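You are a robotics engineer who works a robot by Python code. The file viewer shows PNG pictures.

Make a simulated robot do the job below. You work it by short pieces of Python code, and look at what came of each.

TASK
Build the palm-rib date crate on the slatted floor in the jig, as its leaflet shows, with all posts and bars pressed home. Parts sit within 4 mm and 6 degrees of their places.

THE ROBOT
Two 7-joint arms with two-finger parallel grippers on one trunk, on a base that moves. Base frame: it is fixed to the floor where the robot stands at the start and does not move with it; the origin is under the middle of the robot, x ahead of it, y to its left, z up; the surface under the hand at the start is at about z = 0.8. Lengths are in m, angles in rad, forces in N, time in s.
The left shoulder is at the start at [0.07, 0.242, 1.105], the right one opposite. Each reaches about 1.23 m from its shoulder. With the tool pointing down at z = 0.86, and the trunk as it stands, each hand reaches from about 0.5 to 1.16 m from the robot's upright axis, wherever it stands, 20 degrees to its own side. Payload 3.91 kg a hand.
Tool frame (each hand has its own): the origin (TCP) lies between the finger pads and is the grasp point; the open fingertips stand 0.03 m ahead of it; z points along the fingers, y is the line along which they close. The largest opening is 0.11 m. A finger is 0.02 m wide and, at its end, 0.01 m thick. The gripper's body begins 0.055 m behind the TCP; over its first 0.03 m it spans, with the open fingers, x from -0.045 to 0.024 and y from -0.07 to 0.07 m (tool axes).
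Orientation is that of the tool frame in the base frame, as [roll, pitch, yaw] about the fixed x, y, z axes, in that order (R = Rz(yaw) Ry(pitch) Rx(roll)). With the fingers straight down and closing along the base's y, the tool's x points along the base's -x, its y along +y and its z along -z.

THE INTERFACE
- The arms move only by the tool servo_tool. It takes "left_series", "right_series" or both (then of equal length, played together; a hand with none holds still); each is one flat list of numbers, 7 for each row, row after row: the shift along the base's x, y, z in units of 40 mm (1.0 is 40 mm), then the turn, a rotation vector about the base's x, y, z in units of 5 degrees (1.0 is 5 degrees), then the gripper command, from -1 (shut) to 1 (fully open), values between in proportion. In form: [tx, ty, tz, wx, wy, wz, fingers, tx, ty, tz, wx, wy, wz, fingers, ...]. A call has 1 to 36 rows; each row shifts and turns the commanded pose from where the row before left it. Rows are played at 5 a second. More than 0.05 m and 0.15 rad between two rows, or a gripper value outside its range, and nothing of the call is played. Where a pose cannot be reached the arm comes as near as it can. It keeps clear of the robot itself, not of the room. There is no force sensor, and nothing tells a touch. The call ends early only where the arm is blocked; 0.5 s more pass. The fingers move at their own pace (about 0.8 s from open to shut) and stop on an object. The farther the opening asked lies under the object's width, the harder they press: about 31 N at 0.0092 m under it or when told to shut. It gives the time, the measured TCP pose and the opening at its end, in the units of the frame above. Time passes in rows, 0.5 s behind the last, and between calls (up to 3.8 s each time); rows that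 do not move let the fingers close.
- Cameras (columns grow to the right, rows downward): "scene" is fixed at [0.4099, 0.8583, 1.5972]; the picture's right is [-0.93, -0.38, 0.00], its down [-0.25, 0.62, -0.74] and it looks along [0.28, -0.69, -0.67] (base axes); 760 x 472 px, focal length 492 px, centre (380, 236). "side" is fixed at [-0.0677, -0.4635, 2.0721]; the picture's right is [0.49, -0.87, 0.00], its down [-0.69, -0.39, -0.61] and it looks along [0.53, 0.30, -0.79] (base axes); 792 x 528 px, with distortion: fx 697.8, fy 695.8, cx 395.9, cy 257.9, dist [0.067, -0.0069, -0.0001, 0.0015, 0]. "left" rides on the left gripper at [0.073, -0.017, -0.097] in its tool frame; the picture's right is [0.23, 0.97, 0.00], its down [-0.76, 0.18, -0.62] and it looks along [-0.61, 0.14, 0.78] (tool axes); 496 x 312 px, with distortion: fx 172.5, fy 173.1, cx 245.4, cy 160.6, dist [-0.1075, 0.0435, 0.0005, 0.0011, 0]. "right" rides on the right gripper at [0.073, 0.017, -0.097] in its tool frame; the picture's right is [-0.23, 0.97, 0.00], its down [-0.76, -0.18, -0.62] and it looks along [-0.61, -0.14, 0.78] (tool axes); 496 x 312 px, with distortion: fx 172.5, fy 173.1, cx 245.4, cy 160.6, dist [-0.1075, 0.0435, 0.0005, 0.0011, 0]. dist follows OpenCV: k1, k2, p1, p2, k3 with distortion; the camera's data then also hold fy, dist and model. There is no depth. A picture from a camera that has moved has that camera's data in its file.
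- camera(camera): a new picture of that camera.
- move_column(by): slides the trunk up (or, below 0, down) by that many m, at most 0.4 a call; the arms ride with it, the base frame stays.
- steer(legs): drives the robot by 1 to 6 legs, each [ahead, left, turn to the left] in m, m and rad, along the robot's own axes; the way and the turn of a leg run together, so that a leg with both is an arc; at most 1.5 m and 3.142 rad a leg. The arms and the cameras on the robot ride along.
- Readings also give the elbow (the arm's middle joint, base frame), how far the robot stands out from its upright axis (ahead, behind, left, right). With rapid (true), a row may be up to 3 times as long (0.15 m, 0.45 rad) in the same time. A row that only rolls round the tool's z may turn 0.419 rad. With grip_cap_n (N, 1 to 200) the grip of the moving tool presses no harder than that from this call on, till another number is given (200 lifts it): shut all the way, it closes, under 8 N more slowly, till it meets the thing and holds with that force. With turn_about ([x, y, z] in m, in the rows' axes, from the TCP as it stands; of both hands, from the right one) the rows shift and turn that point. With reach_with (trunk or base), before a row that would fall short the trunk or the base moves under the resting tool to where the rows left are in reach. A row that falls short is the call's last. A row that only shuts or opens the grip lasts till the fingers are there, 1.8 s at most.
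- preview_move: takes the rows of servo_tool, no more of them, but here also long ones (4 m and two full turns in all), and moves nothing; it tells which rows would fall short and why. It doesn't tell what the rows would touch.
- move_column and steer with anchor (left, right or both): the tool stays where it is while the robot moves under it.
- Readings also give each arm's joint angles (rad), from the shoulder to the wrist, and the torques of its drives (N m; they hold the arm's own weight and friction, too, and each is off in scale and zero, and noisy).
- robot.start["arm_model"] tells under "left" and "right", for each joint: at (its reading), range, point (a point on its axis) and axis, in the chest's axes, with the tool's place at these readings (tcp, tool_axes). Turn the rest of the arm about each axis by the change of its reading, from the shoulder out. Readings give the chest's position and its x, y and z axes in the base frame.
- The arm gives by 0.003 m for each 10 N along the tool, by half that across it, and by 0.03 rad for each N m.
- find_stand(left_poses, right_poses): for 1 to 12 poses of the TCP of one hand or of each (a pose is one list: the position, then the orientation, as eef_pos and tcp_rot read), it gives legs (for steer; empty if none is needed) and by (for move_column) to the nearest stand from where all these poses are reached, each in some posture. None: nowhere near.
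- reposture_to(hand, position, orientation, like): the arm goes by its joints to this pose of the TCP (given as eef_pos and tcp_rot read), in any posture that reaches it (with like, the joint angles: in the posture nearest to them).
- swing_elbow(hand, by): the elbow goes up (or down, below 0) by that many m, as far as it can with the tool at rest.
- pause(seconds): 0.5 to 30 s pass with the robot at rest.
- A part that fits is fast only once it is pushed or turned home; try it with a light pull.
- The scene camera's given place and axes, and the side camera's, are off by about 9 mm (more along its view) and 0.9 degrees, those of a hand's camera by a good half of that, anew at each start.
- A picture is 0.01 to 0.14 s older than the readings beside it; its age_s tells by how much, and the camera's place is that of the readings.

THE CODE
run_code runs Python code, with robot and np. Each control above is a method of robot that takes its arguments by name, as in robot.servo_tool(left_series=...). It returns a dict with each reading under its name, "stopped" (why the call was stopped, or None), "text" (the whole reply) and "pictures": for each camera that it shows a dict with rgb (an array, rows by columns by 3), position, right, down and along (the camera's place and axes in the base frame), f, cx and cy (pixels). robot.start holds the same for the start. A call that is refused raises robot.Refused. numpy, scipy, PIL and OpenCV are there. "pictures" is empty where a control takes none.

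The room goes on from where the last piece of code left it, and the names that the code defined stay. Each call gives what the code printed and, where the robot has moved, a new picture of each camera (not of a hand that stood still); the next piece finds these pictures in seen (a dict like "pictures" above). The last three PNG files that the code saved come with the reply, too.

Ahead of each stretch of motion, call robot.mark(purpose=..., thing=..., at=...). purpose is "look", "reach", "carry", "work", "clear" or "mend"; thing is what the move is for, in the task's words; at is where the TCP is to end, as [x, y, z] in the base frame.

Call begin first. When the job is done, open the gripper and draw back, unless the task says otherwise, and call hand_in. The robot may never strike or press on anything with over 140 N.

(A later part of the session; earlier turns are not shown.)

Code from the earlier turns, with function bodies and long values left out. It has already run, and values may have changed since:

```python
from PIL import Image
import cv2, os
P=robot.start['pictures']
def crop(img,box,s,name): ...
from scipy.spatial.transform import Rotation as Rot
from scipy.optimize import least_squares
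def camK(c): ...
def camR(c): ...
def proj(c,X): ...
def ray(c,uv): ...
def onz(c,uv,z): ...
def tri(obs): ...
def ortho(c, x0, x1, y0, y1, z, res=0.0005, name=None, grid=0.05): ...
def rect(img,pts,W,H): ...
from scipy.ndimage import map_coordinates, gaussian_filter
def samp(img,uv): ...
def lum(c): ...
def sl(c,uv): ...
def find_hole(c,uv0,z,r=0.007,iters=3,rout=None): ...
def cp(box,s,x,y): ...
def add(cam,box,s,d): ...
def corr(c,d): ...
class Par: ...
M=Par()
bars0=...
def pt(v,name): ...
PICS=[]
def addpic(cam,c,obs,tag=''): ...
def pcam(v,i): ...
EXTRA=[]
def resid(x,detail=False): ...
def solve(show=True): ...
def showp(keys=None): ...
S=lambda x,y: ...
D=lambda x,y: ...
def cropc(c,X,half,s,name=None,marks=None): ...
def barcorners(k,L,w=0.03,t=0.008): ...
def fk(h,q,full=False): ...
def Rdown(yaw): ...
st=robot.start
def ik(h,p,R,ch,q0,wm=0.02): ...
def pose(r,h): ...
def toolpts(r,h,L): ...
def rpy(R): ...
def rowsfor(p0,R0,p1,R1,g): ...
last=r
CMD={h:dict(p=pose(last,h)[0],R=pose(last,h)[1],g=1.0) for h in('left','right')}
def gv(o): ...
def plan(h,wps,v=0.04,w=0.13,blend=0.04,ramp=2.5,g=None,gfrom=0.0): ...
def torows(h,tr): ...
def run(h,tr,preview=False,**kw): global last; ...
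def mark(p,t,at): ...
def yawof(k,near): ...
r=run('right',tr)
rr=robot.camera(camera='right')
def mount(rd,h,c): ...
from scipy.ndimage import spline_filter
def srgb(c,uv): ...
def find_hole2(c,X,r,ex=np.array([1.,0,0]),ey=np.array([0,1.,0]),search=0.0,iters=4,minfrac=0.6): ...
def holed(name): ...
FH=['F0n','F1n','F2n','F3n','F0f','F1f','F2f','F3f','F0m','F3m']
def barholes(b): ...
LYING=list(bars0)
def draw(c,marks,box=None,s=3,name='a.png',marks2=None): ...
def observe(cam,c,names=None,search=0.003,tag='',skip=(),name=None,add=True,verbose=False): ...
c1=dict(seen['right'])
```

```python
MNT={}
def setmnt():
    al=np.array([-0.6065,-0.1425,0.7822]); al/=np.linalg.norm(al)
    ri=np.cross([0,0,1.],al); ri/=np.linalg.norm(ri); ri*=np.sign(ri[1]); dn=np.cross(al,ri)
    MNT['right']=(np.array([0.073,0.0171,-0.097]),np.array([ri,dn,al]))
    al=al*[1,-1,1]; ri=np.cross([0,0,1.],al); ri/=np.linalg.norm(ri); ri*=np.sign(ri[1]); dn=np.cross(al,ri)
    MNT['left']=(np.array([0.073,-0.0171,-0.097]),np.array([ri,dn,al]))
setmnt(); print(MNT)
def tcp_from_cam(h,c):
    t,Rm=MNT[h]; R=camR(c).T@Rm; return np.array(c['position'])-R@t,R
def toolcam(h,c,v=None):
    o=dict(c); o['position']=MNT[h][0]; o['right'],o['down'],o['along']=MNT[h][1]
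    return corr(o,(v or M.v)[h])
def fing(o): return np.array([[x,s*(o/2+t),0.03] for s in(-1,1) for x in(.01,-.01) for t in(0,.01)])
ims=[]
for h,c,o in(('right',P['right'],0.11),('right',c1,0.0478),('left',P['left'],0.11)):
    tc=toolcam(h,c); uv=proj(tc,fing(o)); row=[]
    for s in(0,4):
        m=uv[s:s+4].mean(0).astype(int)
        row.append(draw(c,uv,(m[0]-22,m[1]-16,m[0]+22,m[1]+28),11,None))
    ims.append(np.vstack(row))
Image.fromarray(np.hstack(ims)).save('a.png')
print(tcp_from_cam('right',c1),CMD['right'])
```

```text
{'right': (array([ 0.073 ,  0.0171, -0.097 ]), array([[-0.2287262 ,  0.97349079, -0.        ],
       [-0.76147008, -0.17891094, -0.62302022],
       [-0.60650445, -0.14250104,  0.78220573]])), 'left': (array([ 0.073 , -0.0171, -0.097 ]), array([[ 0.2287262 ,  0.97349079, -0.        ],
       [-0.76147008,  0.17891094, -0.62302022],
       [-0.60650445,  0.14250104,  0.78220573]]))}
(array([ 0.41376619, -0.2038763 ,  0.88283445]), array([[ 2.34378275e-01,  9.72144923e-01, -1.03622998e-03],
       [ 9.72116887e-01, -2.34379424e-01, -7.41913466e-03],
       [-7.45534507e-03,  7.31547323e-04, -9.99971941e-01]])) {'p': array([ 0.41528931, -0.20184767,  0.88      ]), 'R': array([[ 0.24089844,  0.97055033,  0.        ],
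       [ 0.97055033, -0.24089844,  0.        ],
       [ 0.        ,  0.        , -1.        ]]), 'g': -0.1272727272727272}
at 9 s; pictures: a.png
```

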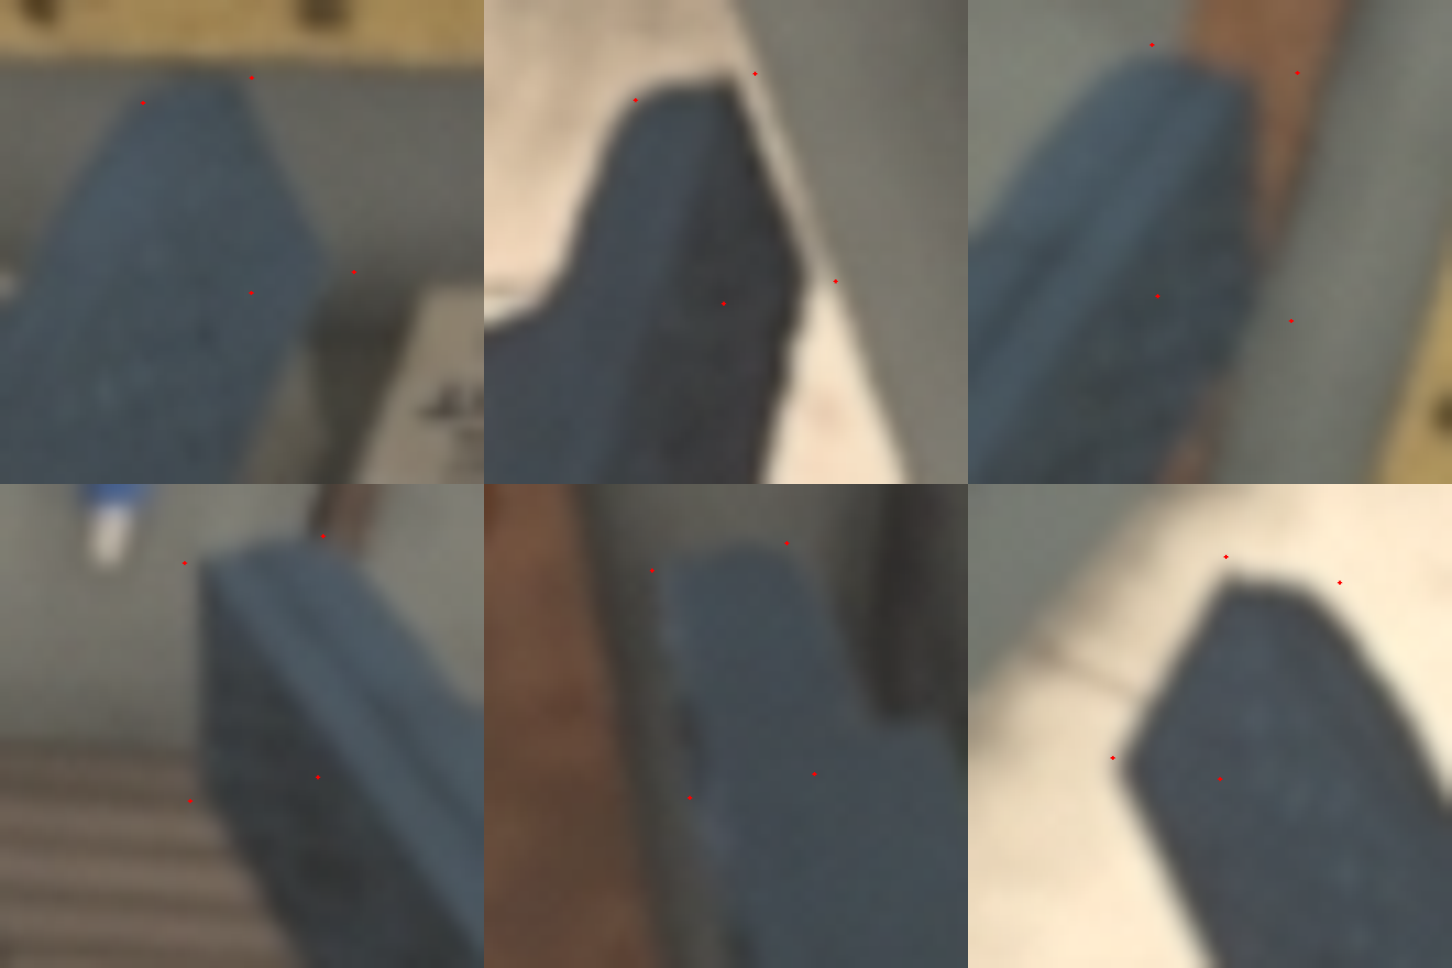

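```python
FO=[]
def addf(h,c,o,s,pts):
    uv=proj(toolcam(h,c),fing(o)); m=uv[(0 if s<0 else 4):(4 if s<0 else 8)].mean(0).astype(int)
    for x,p in pts: FO.append((h,{k:v for k,v in c.items() if k not in('rgb','_c','_l')},o,s,x,np.array(cp((m[0]-22,m[1]-16),11,*p))))
addf('right',P['right'],0.11,-1,[(-1,(330,262))])
addf('right',P['right'],0.11,1,[(1,(200,74)),(-1,(203,301))])
addf('right',c1,0.0478,-1,[(1,(253,72)),(-1,(326,275))])
addf('right',c1,0.0478,1,[(1,(176,81))])
addf('left',P['left'],0.11,-1,[(1,(287,82))])
addf('left',P['left'],0.11,1,[(1,(260,86)),(-1,(149,284))])
M.add('fin',[0.001,0.01,0.03],[0.001,0.0006,0.0004])
def fres(v):
    o=[]
    for h,c,op,s,x,uv in FO:
        o.append((proj(toolcam(h,c,v),[x*v['fin'][1],s*(op/2+v['fin'][0]),v['fin'][2]])[0]-uv)/0.5)
    return np.concatenate(o)
EXTRA.append(fres)
solve(); showp(['left','right','F','dim','BS2','fin','n1','n2','n4']); print(np.round(fres(M.v)*.5,1))
```

```text
0 scene start 33 rms 0.07 []
1 right start 22 rms 0.06 []
2 left start 11 rms 0.10 []
3 side start 39 rms 0.06 []
4 right hoverBS2 9 rms 0.04 []
left [-4.7 -2.4  5.4  2.5 -2.5  2.2] +- [0.5 0.5 0.9 2.6 2.2 1.6]
right [ 3.6  2.8 -2.4 -2.8 -0.9 -6.3] +- [0.3 0.4 0.8 1.7 1.4 1.5]
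F [ 579.5   90.1  835.1 -263.2] +- [0.5 0.4 1.2 1.4]
dim [219.3 149.5  36.9] +- [0.3 0.3 0.1]
BS2 [ 419.3 -202.4  813.4 1330.8] +- [0.4 0.5 1.1 2. ]
fin [ 1.4  9.6 30. ] +- [0.3 0.2 0.4]
n1 [-0.   0.1 -0.1 -0.3  0.3 -0.8] +- [0.3 0.3 0.3 1.3 1.1 1.2]
n2 [-0.1  0.  -0.   0.1 -0.3 -0. ] +- [0.3 0.3 0.3 1.4 1.4 1.4]
n4 [-0.1 -0.2  0.1  0.6 -0.7  0.3] +- [0.3 0.3 0.3 1.4 1.2 1.2]
[ 0.1  0.2 -0.1 -0.1 -0.1  0.3 -0.3  0.1  0.2 -0.1  0.5 -0.1  0.3 -0.2
 -0.2  0.3 -0.  -0.2]
at 9 s; pictures: none, as the robot has not moved
```

```python
def snap(cam): return dict(robot.camera(camera=cam)['pictures'][cam])
def state(h,c=None):
    c=c or snap(h); p,R=tcp_from_cam(h,c)
    e=p-CMD[h]['p']; w=Rot.from_matrix(R@CMD[h]['R'].T).as_rotvec()
    print('   cam-tcp',np.round(p,4),'err',np.round(e*1000,1),'mrad',np.round(w*1000,1))
    return c,p,R,e,w
def rv(w): return Rot.from_rotvec(w).as_matrix()
def hold(h,g,n=1): return [(CMD[h]['p'],CMD[h]['R'],g)]*n
c,p,R,e,w=state('right')
b=M.v['BS2']; tgt=np.array([b[0],b[1],b[2]+0.0235]); Rt=Rdown(yawof('BS2',-104))
tr=plan('right',[(tgt-e,rv(-w)@Rt)],v=0.015)
run('right',tr)
c,p,R,e,w=state('right'); print('to target',np.round((p-tgt)*1000,1))
o=observe('right',c,search=0.002,tag='atBS2',name='a.png',verbose=True)
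```

```text
cam-tcp [ 0.4138 -0.2039  0.8828] err [-1.5 -2.   2.8] mrad [-7.4  1.1  6.7]
right t=11.0 pos [ 0.4198 -0.202   0.8354] err mm [-1.1 -1.6  1.3] mrad [-4.7 -4.3 -1.2] open 0.0478 stopped None
   cam-tcp [ 0.4197 -0.202   0.8363] err [-1.2 -1.6  2.2] mrad [-5.7 -2.2  0.6]
to target [ 0.3  0.5 -0.6]
   GL1_0 True [-0.3  1.   0. ] d 15.5 rms 0.09 n 48 con 0.44
   GL2_0 False [0.4 1.8 0. ] d 14.4 rms 0.27 n 43 con 0.25
   GL2_1 True [-0.3  1.5  0. ] d 13.9 rms 0.09 n 48 con 0.45
   GS2_2 True [-0.7  1.9  0. ] d 15.1 rms 0.06 n 48 con 0.47
   YL2_3 True [-0.3  1.5  0. ] d 10.7 rms 0.07 n 48 con 0.53
   BS2_1 True [0.5 0.8 0. ] d 14.1 rms 0.22 n 43 con 0.20
   BS2_2 True [0.4 0.3 0. ] d 13.7 rms 0.10 n 48 con 0.36
at 11 s; pictures: scene, right, side, a.png
```

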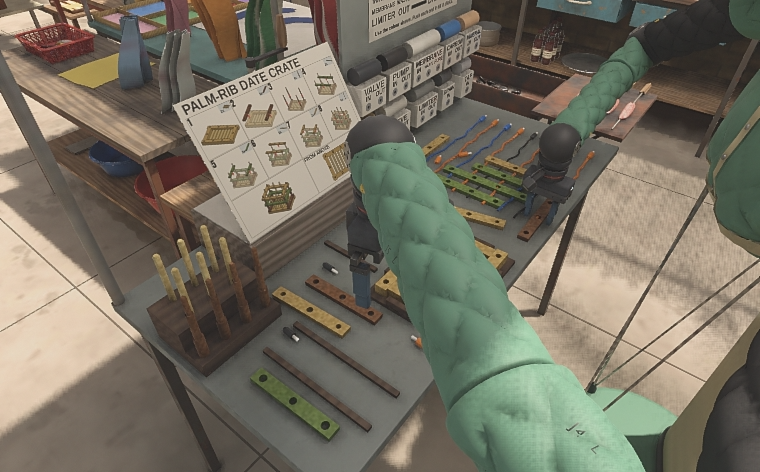

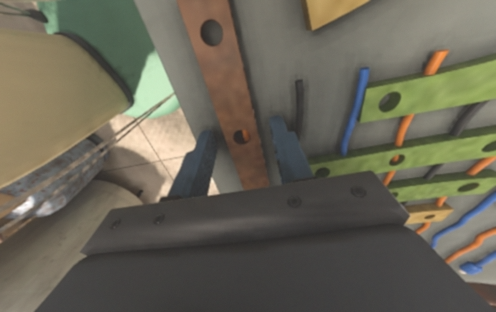

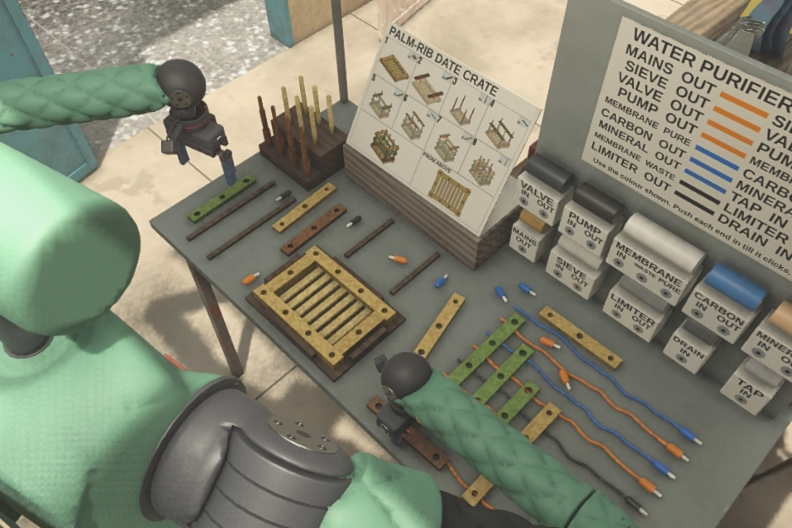

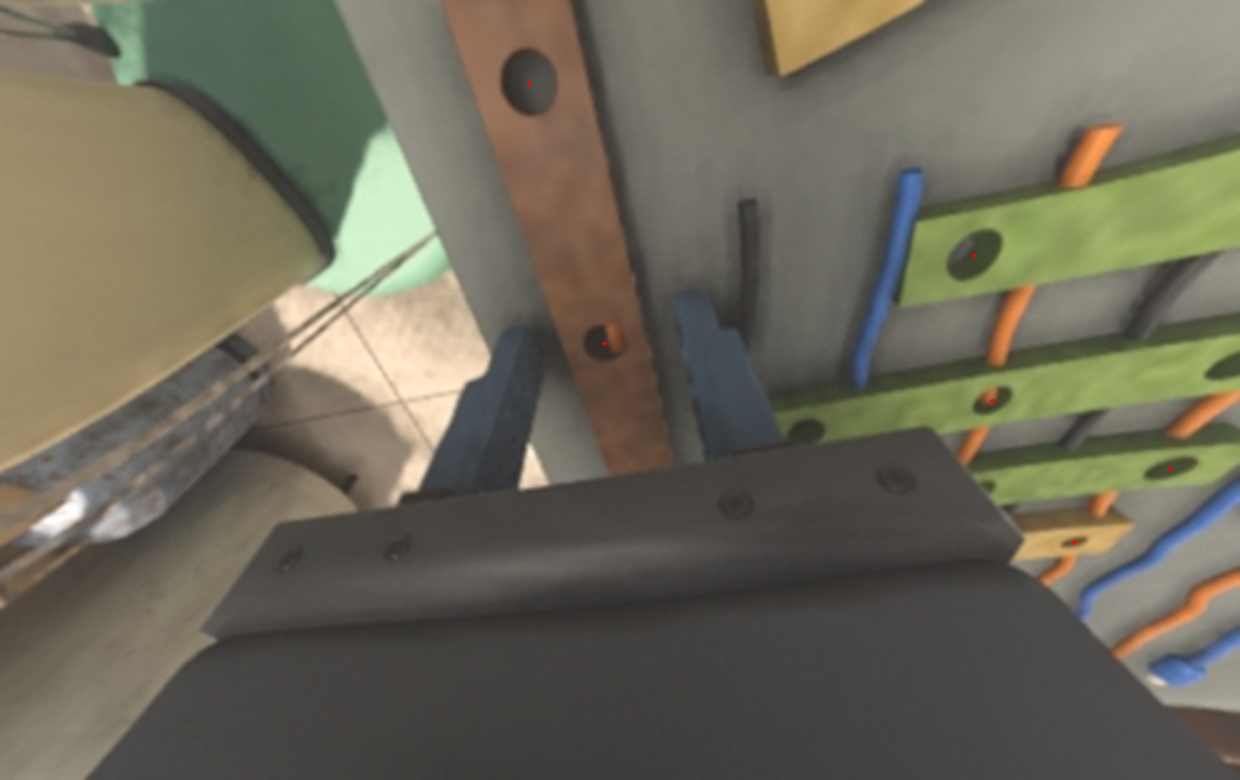

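```python
solve(); showp(['right','F','dim','BS2','n1','n4','n5'])
r=run('right',hold('right',-1.0))
fy=np.degrees(M.v['F'][3]); seat=pt(M.v,'F0m')
mark("carry","brown end bar (right) onto the floor",seat+[0,0,0.0335])
p0=CMD['right']['p']
tr=plan('right',[(p0+[0,0,0.06],None,0.025),(seat+[0,0,0.07]-e,rv(-w*[1,1,0])@Rdown(fy)),(seat+[0,0,0.043]-e,None,0.02)],blend=0.025)
if run('right',tr,preview=True): run('right',tr)
c,p,R,e,w=state('right')
o=observe('right',c,names=FH+sum([barholes(b) for b in LYING if b!='BS2'],[]),search=0.003,tag='hoverR',name='a.png',verbose=True)
LYING.remove('BS2')
```

```text
0 scene start 33 rms 0.07 []
1 right start 22 rms 0.06 []
2 left start 11 rms 0.10 []
3 side start 39 rms 0.06 []
4 right hoverBS2 9 rms 0.05 []
5 right atBS2 6 rms 0.04 []
right [ 3.7  2.8 -1.9 -2.4 -1.2 -6.2] +- [0.2 0.4 0.8 1.6 1.3 1.4]
F [ 579.7   90.3  834.1 -263.4] +- [0.4 0.3 1.1 1.3]
dim [219.5 149.7  36.9] +- [0.3 0.2 0.1]
BS2 [ 419.3 -202.5  812.4 1330.5] +- [0.3 0.4 1.  1.8]
n1 [-0.   0.1 -0.1 -0.4  0.4 -0.8] +- [0.3 0.3 0.3 1.2 1.1 1.1]
n4 [-0.  -0.7  0.2  0.5 -0.7  0.2] +- [0.2 0.3 0.2 1.2 1.1 1. ]
n5 [ 0.   0.4 -0.2  0.1 -0.2  0.1] +- [0.2 0.3 0.2 1.3 1.1 1. ]
right t=12.2 pos [ 0.4208 -0.2009  0.8358] err mm [-0.1 -0.5  1.7] mrad [-7.3  1.5 -0.1] open 0.0274 stopped None
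18 rows: every row is in reach
right t=16.4 pos [ 0.5527 -0.0152  0.8773] err mm [ 0.4 -1.1  2.4] mrad [ 3.6 -4.7 -4.2] open 0.0274 stopped None
   cam-tcp [ 0.5515 -0.0155  0.8756] err [-0.8 -1.4  0.7] mrad [ 3.5 -5.3 -3. ]
   F0n False [-0.3 -2.2  0. ] d 15.6 rms 0.15 n 44 con 0.37
   F1f True [-1.8  0.2  0. ] d 12.5 rms 0.05 n 48 con 0.51
   F2f True [-1.8 -0.4  0. ] d 12.7 rms 0.08 n 48 con 0.55
   F3f True [-1.7 -1.   0. ] d 12.8 rms 0.11 n 48 con 0.64
   YL1_0 True [-0.9  1.8  0. ] d 10.8 rms 0.05 n 48 con 0.60
   YL1_1 True [-1.6  1.6  0. ] d 13.1 rms 0.05 n 48 con 0.52
   GL1_0 True [-1.4  2.7  0. ] d 14.6 rms 0.07 n 48 con 0.47
   GL2_0 True [-1.  3.  0.] d 15.1 rms 0.09 n 48 con 0.46
   GL2_1 True [-1.5  3.1  0. ] d 13.0 rms 0.24 n 48 con 0.40
   GL2_2 False [ 2.9 -3.8  0. ] d 11.3 rms 0.34 n 33 con 0.12
   GS2_1 True [-1.6  3.6  0. ] d 13.2 rms 0.08 n 48 con 0.39
   YL2_2 True [-1.6  4.   0. ] d 12.7 rms 0.09 n 48 con 0.47
   YL2_3 True [-2.   3.8  0. ] d 10.2 rms 0.08 n 48 con 0.24
   BS1_1 False [-2.6 -2.2  0. ] d 13.1 rms 0.08 n 29 con 0.34
   BS1_2 True [-3.7 -1.8  0. ] d 12.7 rms 0.07 n 48 con 0.30
at 16 s; pictures: scene, right, side, a.png
```

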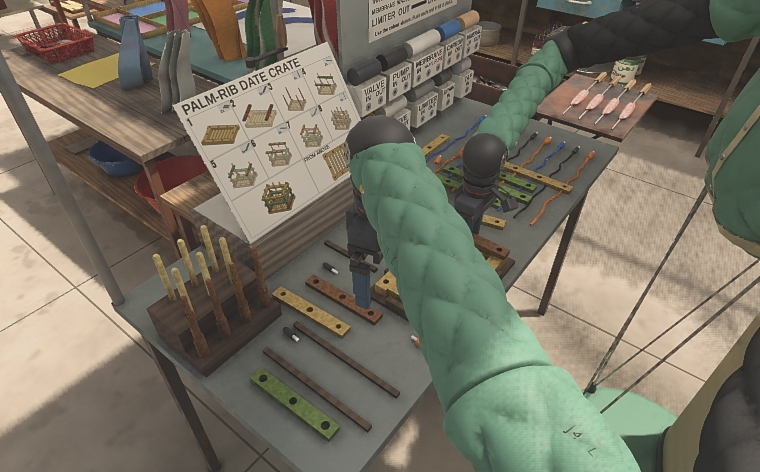

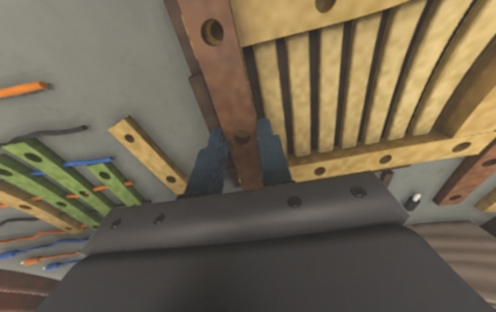

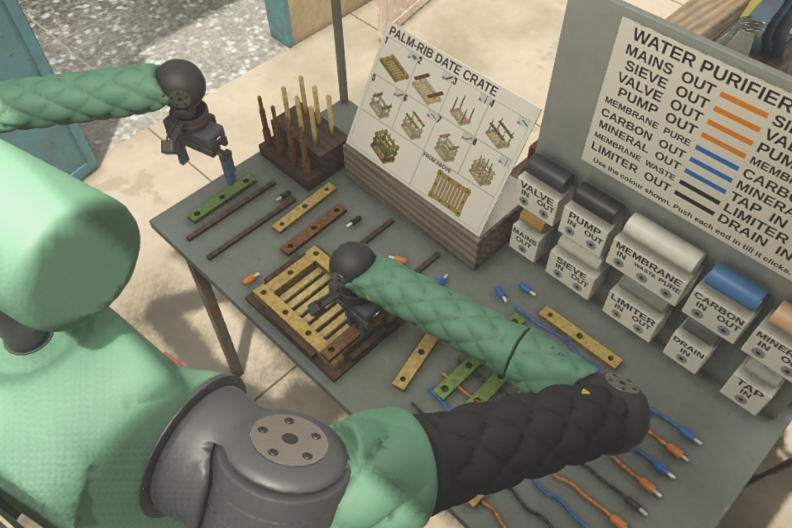

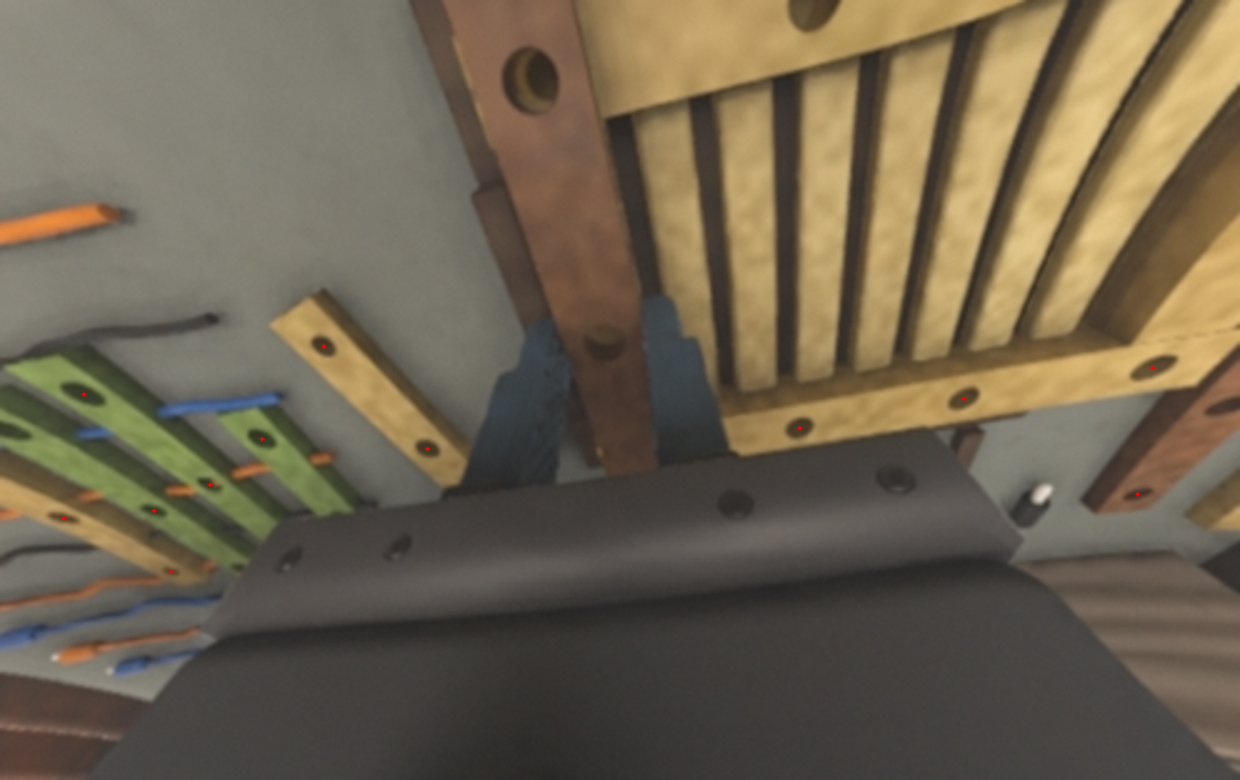

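```python
for k in list(M.pr):
    if k[0]=='n': M.pr[k]=(np.zeros(6),np.array([.0006]*3+[.002]*3))
def addpic(cam,c,obs,tag='',rd=None):
    i=len(PICS); PICS.append(dict(cam=cam,c=c,obs=obs,tag=tag))
    if cam in('left','right'):
        M.add('n%d'%i,np.zeros(6),[.0006]*3+[.002]*3)
        if rd is not None: useread(i,rd)
    return i
def readdelta(h,c,rd):
    p,R=pose(rd,h) if isinstance(rd,dict) else rd
    t,Rm=MNT[h]; pc=p+R@t; Rc=Rm@R.T; R0=camR(c)
    return np.r_[R0@(pc-c['position']),Rot.from_matrix(R0@Rc.T).as_rotvec()]
def useread(i,rd):
    d=readdelta(PICS[i]['cam'],PICS[i]['c'],rd); PICS[i]['rd']=d
    M.pr['n%d'%i]=(d/2,np.array([.00045]*3+[.0015]*3))
useread(1,st); useread(2,st)
useread(4,(np.array([0.4136,-0.2042,0.8819]),Rot.from_euler('xyz',[3.139,0.008,1.332]).as_matrix()))
useread(6,last)
import time
t0=time.time(); solve(); print(time.time()-t0)
showp(['left','right','F','dim','n1','n2','n4','n5','n6'])
for i in(1,2,4,6): print(i,np.round(PICS[i]['rd']*1000,1))
def tcp_of(i):
    h=PICS[i]['cam']; return tcp_from_cam(h,corr(PICS[i]['c'],M.v['n%d'%i]))
for i in(4,5,6): print(tcp_of(i)[0])
def inhand(h,c,b,z0,x0=0.0,name=None,Lb=None):
    tc=toolcam(h,c); La,Lb,Li=M.v['dim']
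    ls=[Li,-Li] if b[1]=='L' else [Lb/2,0]
    nm=[b+'_1',b+'_2'] if b[1]=='L' else [b+'_0',b+'_1']
    out=[]
    for l,k in zip(ls,nm):
        hh=find_hole2(tc,[l+x0,0,z0],holed(k)/2+0.0002,search=0.003)
        print('   inhand',k,None if hh is None else (np.round(hh['X']*1000,2),'d %.1f rms %.2f n %d con %.2f'%(hh['r']*2000,hh['rms'],hh['n'],hh['con'])))
        out.append(hh)
    return tc,out
tc,hs=inhand('right',c,'BS2',0.0239)
tc5,hs5=inhand('right',PICS[5]['c'],'BS2',0.0239)
ortho(tc|{'position':tc['position']},-0.03,0.1,-0.04,0.04,0.0239,0.00012,'a.png',grid=0.01)
```

```text
0 scene start 33 rms 0.06 []
1 right start 22 rms 0.06 []
2 left start 11 rms 0.10 []
3 side start 39 rms 0.06 []
4 right hoverBS2 9 rms 0.04 []
5 right atBS2 6 rms 0.03 []
6 right hoverR 12 rms 0.04 []
4.084275960922241
left [-4.6 -2.4  6.1  2.4 -2.1  1.3] +- [0.4 0.5 0.9 2.5 2.2 1.7]
right [ 3.5  2.7 -2.1 -3.5 -0.  -7.3] +- [0.2 0.4 0.8 1.3 1.1 1.3]
F [ 579.6   90.7  833.9 -263. ] +- [0.4 0.3 1.  1.4]
dim [219.7 149.8  36.9] +- [0.3 0.2 0.1]
n1 [ 0.4  0.5  0.   1.2 -0.7 -0.2] +- [0.4 0.4 0.4 1.2 0.9 0.9]
n2 [ 0.5 -0.1 -0.4  0.1  0.4  0.9] +- [0.4 0.4 0.4 1.4 1.4 1.4]
n4 [-0.2 -1.   0.6  0.3 -0.7  1.5] +- [0.3 0.4 0.3 1.2 1.1 1. ]
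n5 [ 0.1  0.3  0.   0.3 -1.   0.7] +- [0.4 0.4 0.3 1.6 1.2 1.1]
n6 [ 0.1  1.  -0.5 -0.2  0.1 -0.7] +- [0.3 0.3 0.3 1.1 0.9 0.9]
1 [ 0.6  0.9  0.4  2.  -1.3 -0.1]
2 [ 0.9 -0.6 -0.9  0.4  0.6  2. ]
4 [-0.  -0.3  1.  -0.1  0.1  2.9]
6 [ 1.   1.8 -0.8  0.6 -1.   0.8]
[ 0.41373909 -0.20338666  0.88176283]
[ 0.41947678 -0.20216572  0.83641978]
[ 0.5520343  -0.01569615  0.87659095]
   inhand BS2_0 (array([74.48, -0.33, 23.9 ]), 'd 13.8 rms 0.21 n 46 con 0.38')
   inhand BS2_1 (array([-0.11, -0.04, 23.9 ]), 'd 14.3 rms 0.16 n 41 con 0.10')
   inhand BS2_0 (array([74.4 , -0.69, 23.9 ]), 'd 13.8 rms 0.10 n 48 con 0.36')
   inhand BS2_1 (array([-0.25, -0.3 , 23.9 ]), 'd 14.1 rms 0.22 n 43 con 0.20')
at 16 s; pictures: a.png
```

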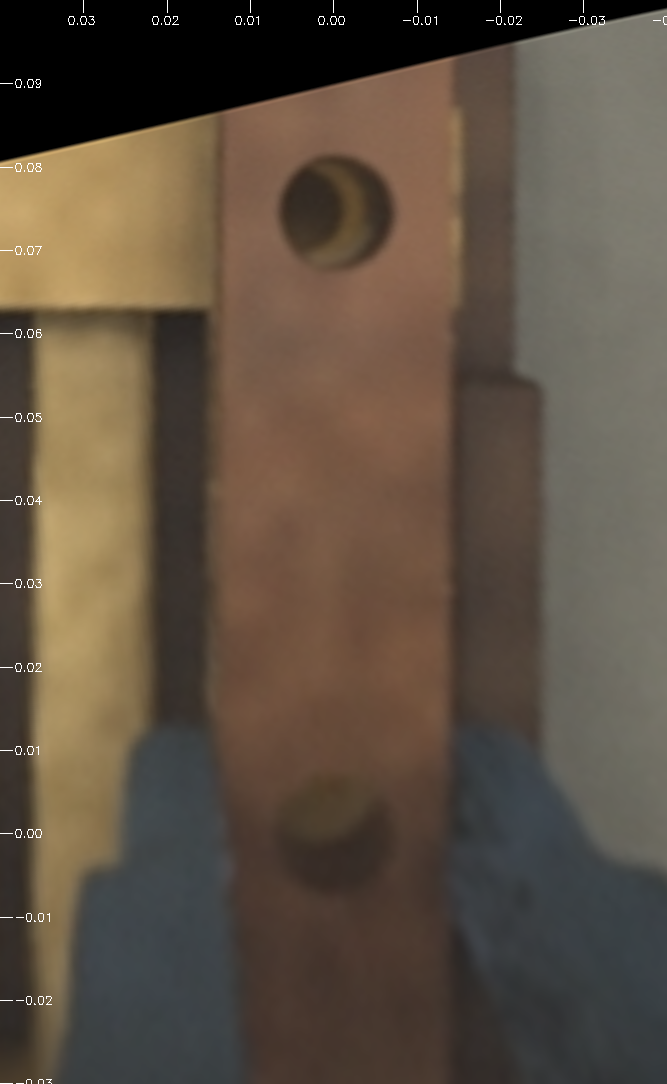

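```python
M.pr['dim']=(np.array([0.22,0.15,0.0368]),np.array([0.0001,0.0001,0.0003]))
solve(False); showp(['left','right','F','dim'])
def localize(h,c=None,rd=None,names=None,skip=(),search=0.003,keep=False,tag='',name=None,verbose=False):
    c=c or snap(h); rd=rd or last
    d=readdelta(h,c,rd)/2
    obs=observe(h,corr(c,d),names=names,skip=skip,search=search,add=False,name=name,verbose=verbose)
    for it in range(3):
        ks=list(obs)
        if not ks: n=d; rms=0; break
        X=np.array([pt(M.v,k) for k in ks]); U=np.array([obs[k][:2] for k in ks])
        f=lambda n:np.r_[((proj(corr(c,M.v[h]+n),X)-U)/0.12).ravel(),(n-d)/np.array([.00045]*3+[.0015]*3)]
        s=least_squares(f,d,loss='soft_l1',f_scale=2,x_scale=0.001); n=s.x
        er=np.linalg.norm(s.fun[:-6].reshape(-1,2),axis=1)*0.12; rms=np.sqrt((er**2).mean())
        bad=[k for k,a in zip(ks,er) if a>0.6]
        if not bad: break
        print('   dropped',bad,np.round(er[er>0.6],1))
        for k in bad: obs.pop(k)
    p,R=tcp_from_cam(h,corr(c,n))
    e=p-CMD[h]['p']; w=Rot.from_matrix(R@CMD[h]['R'].T).as_rotvec()
    print('   loc',len(obs),'pts rms %.2f'%rms,np.round(p,4),'err',np.round(e*1000,1),'mrad',np.round(w*1000,1))
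    if keep: addpic(h,c,obs,tag,rd)
    return dict(c=c,p=p,R=R,e=e,w=w,cc=corr(c,M.v[h]+n),obs=obs)
def yaw_t(R): return np.arctan2(-R[1,0],-R[0,0])
def bar_in_tool(hs,b):
    A,B=hs[0]['X'],hs[1]['X']; La,Lb,Li=M.v['dim']
    a=np.arctan2(A[1]-B[1],A[0]-B[0]); d=np.array([np.cos(a),np.sin(a),0])
    ctr=(A+B)/2 if b[1]=='L' else (A+B)/2-d*Lb/4
    return ctr,a
def aim(S,ctr,a,seat,yaw,tilt=None):
    """command that puts the bar's top centre at seat, with the tool's -x turned to yaw"""
    Rb=Rdown(yaw)@Rot.from_euler('z',-a).as_matrix()
    if tilt is not None: Rb=Rb@tilt.T
    pt_=np.array(seat)-Rb@ctr
    return pt_-S['e'],rv(-S['w'])@Rb
S=localize('right',c)
tc,hs=inhand('right',c,'BS2',0.0239); ctr,a=bar_in_tool(hs,'BS2'); print(ctr,a)
fy=np.degrees(M.v['F'][3]); seat=pt(M.v,'F0m')+[0,0,0.0100]
q,Q=aim(S,ctr,a*0.7,seat,fy); print('shift',np.round((q-CMD['right']['p'])*1000,1))
tr=plan('right',[(q+[0,0,0.004],Q),(q,None)],v=0.004,blend=0.002,ramp=1)
run('right',tr)
S=localize('right'); tc,hs=inhand('right',S['c'],'BS2',0.0239); ctr,a=bar_in_tool(hs,'BS2')
def barworld(S,ctr,a,L):
    d=np.array([np.cos(a),np.sin(a),0]); return [S['p']+S['R']@(ctr+d*l) for l in(L/2,0,-L/2)]
for X,k in zip(barworld(S,ctr,a,0.15),['F0n','F0m','F0f']): print(k,np.round((X-pt(M.v,k))*1000,2))
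ortho(tc,-0.03,0.1,-0.04,0.04,0.0239,0.00012,'a.png',grid=0.01)
```

```text
left [-4.6 -2.4  6.3  2.3 -2.   1.4] +- [0.4 0.5 0.8 2.5 2.2 1.7]
right [ 3.5  2.6 -1.8 -3.5 -0.2 -7.3] +- [0.2 0.4 0.8 1.3 1.1 1.3]
F [ 579.8   90.7  833.4 -263.1] +- [0.4 0.3 0.9 1.4]
dim [220. 150.  37.] +- [0.1 0.1 0. ]
   loc 12 pts rms 0.05 [ 0.552  -0.0156  0.8765] err [-0.4 -1.5  1.6] mrad [ 3.1 -5.2 -2.4]
   inhand BS2_0 (array([74.35, -0.32, 23.9 ]), 'd 13.8 rms 0.21 n 46 con 0.38')
   inhand BS2_1 (array([-0.1 , -0.04, 23.9 ]), 'd 14.3 rms 0.16 n 41 con 0.10')
[-3.68334117e-04 -3.52057632e-05  2.39000000e-02] -0.00375888451246602
shift [-1.1  0.3 -9.2]
right t=17.4 pos [ 0.5515 -0.0128  0.8699] err mm [0.3 1.  4.2] mrad [-0.3 -4.3 -3.2] open 0.0274 stopped None
   loc 11 pts rms 0.11 [ 0.5514 -0.0151  0.8698] err [ 0.3 -1.3  4. ] mrad [ 1.  -2.6 -3.4]
   inhand BS2_0 (array([74.33, -0.29, 23.9 ]), 'd 13.8 rms 0.19 n 48 con 0.37')
   inhand BS2_1 (array([-0.21,  0.04, 23.9 ]), 'd 14.3 rms 0.13 n 42 con 0.08')
F0n [ 0.61  0.17 12.61]
F0m [ 0.63  0.22 12.46]
F0f [ 0.65  0.26 12.3 ]
at 17 s; pictures: scene, right, side, a.png
```

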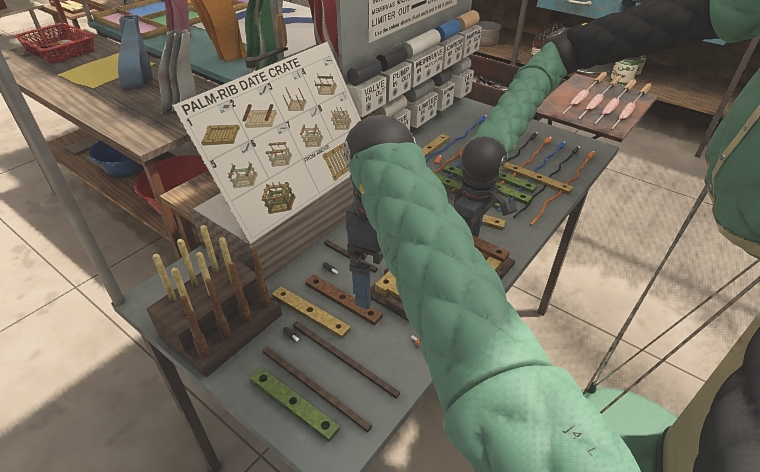

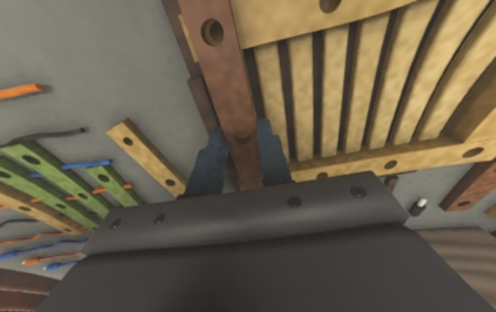

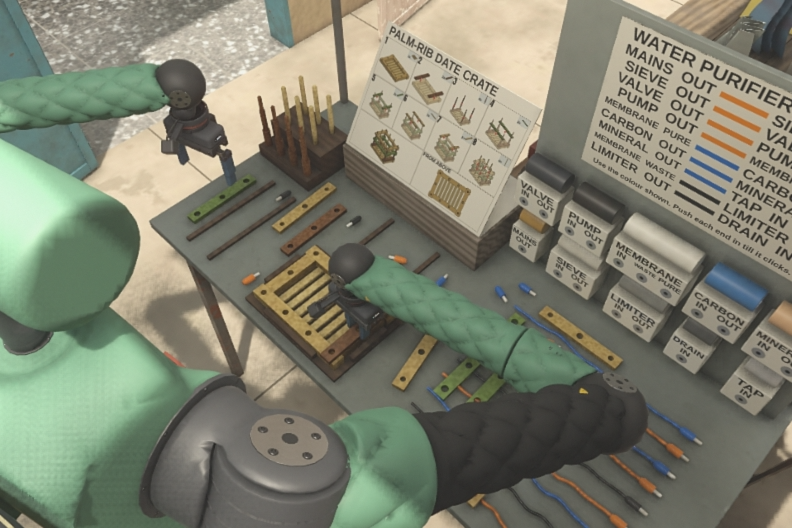

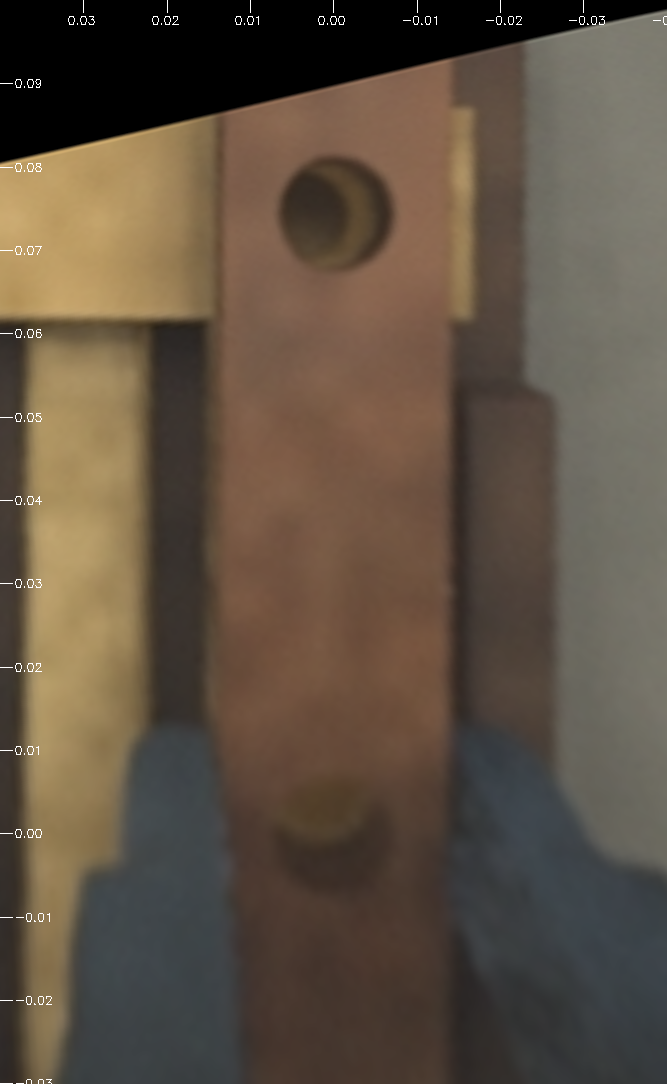

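```python
TH=0.012
p0=CMD['right']['p']+[-0.0002,-0.0002,0.0022]
b=M.v['GL1']; hov=np.array([b[0],b[1],0.93])
mark("clear","brown end bar (right)",hov)
tr=[(p0,CMD['right']['R'],-1.0),(p0,CMD['right']['R'],gv(0.048))]
run('right',tr)
tr=plan('right',[(p0+[0,0,0.07],None,0.03),(hov-S['e']*[1,1,0.4],rv(-S['w'])@Rdown(yawof('GL1',-15)))],blend=0.03)
run('right',tr)
SR=localize('right',keep=True,tag='waitGL1',skip=['F0n','F0m','F0f'])
cd1=snap('side'); 
for k in('F0n','F0m','F0f'):
    X=pt(M.v,k)+[0,0,TH]
    for cc in(corr(cd1,M.v['side']),corr(snap('scene'),M.v['scene']),SR['cc']):
        hh=find_hole2(cc,X,0.0068,search=0.002)
        print(k,None if hh is None else (np.round((hh['X']-X)*1000,2),'d %.1f rms %.2f n %d'%(hh['r']*2000,hh['rms'],hh['n'])))
```

```text
right t=18.2 pos [ 0.5504 -0.0133  0.8688] err mm [-0.6  0.7  0.9] mrad [ 0.2 -2.4 -3.2] open 0.0484 stopped None
right t=21.0 pos [ 0.6398 -0.2557  0.9292] err mm [-0.5 -2.8  0.8] mrad [ 2.6 -3.   3.7] open 0.0484 stopped None
   loc 11 pts rms 0.13 [ 0.6396 -0.2563  0.9292] err [-0.7 -3.4  0.8] mrad [ 3.4 -4.7  2.3]
F0n (array([ 0.23, -0.22,  0.  ]), 'd 13.4 rms 0.07 n 48')
F0n (array([ 0.39, -0.33,  0.  ]), 'd 12.5 rms 0.21 n 48')
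F0n None
F0m (array([ 0.14, -0.15,  0.  ]), 'd 14.1 rms 0.14 n 48')
F0m None
F0m None
F0f (array([-0.06, -0.17,  0.  ]), 'd 13.6 rms 0.18 n 48')
F0f None
F0f None
at 21 s; pictures: scene, right, side
```

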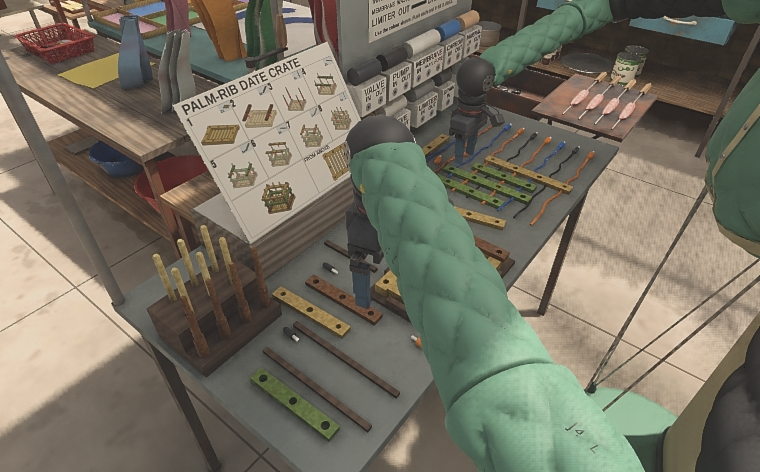

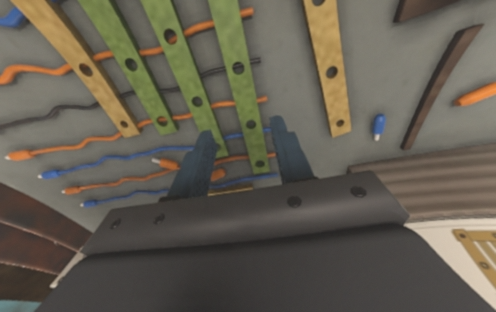

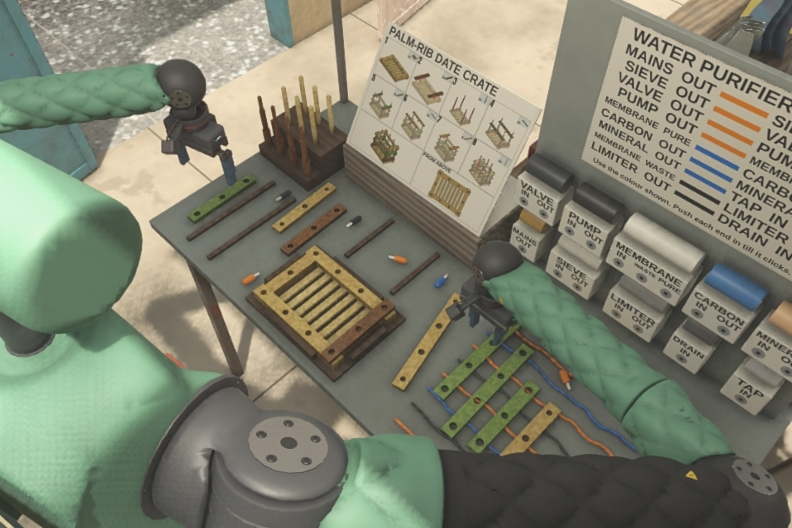

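```python
FHv=[k for k in FH if k[1]!='0']; FH=FHv
b=M.v['BS1']; print(b)
mark("reach","brown end bar (left)",(b[0],b[1],b[2]+0.0225))
tr=plan('left',[((b[0]-0.005,b[1]+0.005,0.94),Rdown(yawof('BS1',-15))),((b[0],b[1],0.885),None,0.03)],g=gv(0.048))
if run('left',tr,preview=True): run('left',tr)
S=localize('left',keep=True,tag='hoverBS1',name='a.png',verbose=True)
solve(); showp(['left','right','F','dim','BS1','fin'])
```

```text
[ 0.75564931  0.23538993  0.81144973 -0.23330848]
11 rows: every row is in reach
left t=24.2 pos [0.7544 0.2347 0.8881] err mm [-1.2 -0.7  3.1] mrad [ 1.5 -0.4 -0.3] open 0.0476 stopped None
   F3f True [-0.5  1.6  0. ] d 13.3 rms 0.06 n 48 con 0.68
   GS1_2 True [0.7 3.8 0. ] d 15.2 rms 0.05 n 48 con 0.34
   YS1_0 True [0.3 3.  0. ] d 11.5 rms 0.05 n 48 con 0.57
   YS1_2 True [0.8 2.  0. ] d 10.0 rms 0.10 n 48 con 0.33
   BS1_0 True [0.  2.4 0. ] d 13.8 rms 0.09 n 48 con 0.33
   BS1_1 True [0.2 2.1 0. ] d 14.3 rms 0.07 n 48 con 0.25
   BS1_2 True [0.7 1.9 0. ] d 12.6 rms 0.07 n 48 con 0.21
   loc 7 pts rms 0.25 [0.7549 0.2318 0.8871] err [-0.8 -3.6  2.1] mrad [ 0.7 -1.7  0.6]
0 scene start 33 rms 0.07 []
1 right start 22 rms 0.07 []
2 left start 11 rms 0.12 []
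3 side start 39 rms 0.06 []
4 right hoverBS2 9 rms 0.05 []
5 right atBS2 6 rms 0.03 []
6 right hoverR 12 rms 0.04 []
7 right waitGL1 11 rms 0.07 []
8 left hoverBS1 7 rms 0.06 []
left [-4.7 -2.6  6.3  1.6 -1.5  0.4] +- [0.4 0.4 0.8 1.8 1.7 1.4]
right [ 3.5  2.7 -2.2 -3.9  0.1 -7.3] +- [0.2 0.4 0.7 1.1 1.  1.1]
F [ 579.7   91.1  833.7 -262.4] +- [0.4 0.3 0.8 1.1]
dim [220. 150.  37.] +- [0.1 0.1 0. ]
BS1 [ 755.8  236.   811.7 -233.7] +- [0.5 0.4 0.8 1.5]
fin [ 1.2  9.6 30. ] +- [0.2 0.2 0.4]
at 24 s; pictures: scene, left, side, a.png
```

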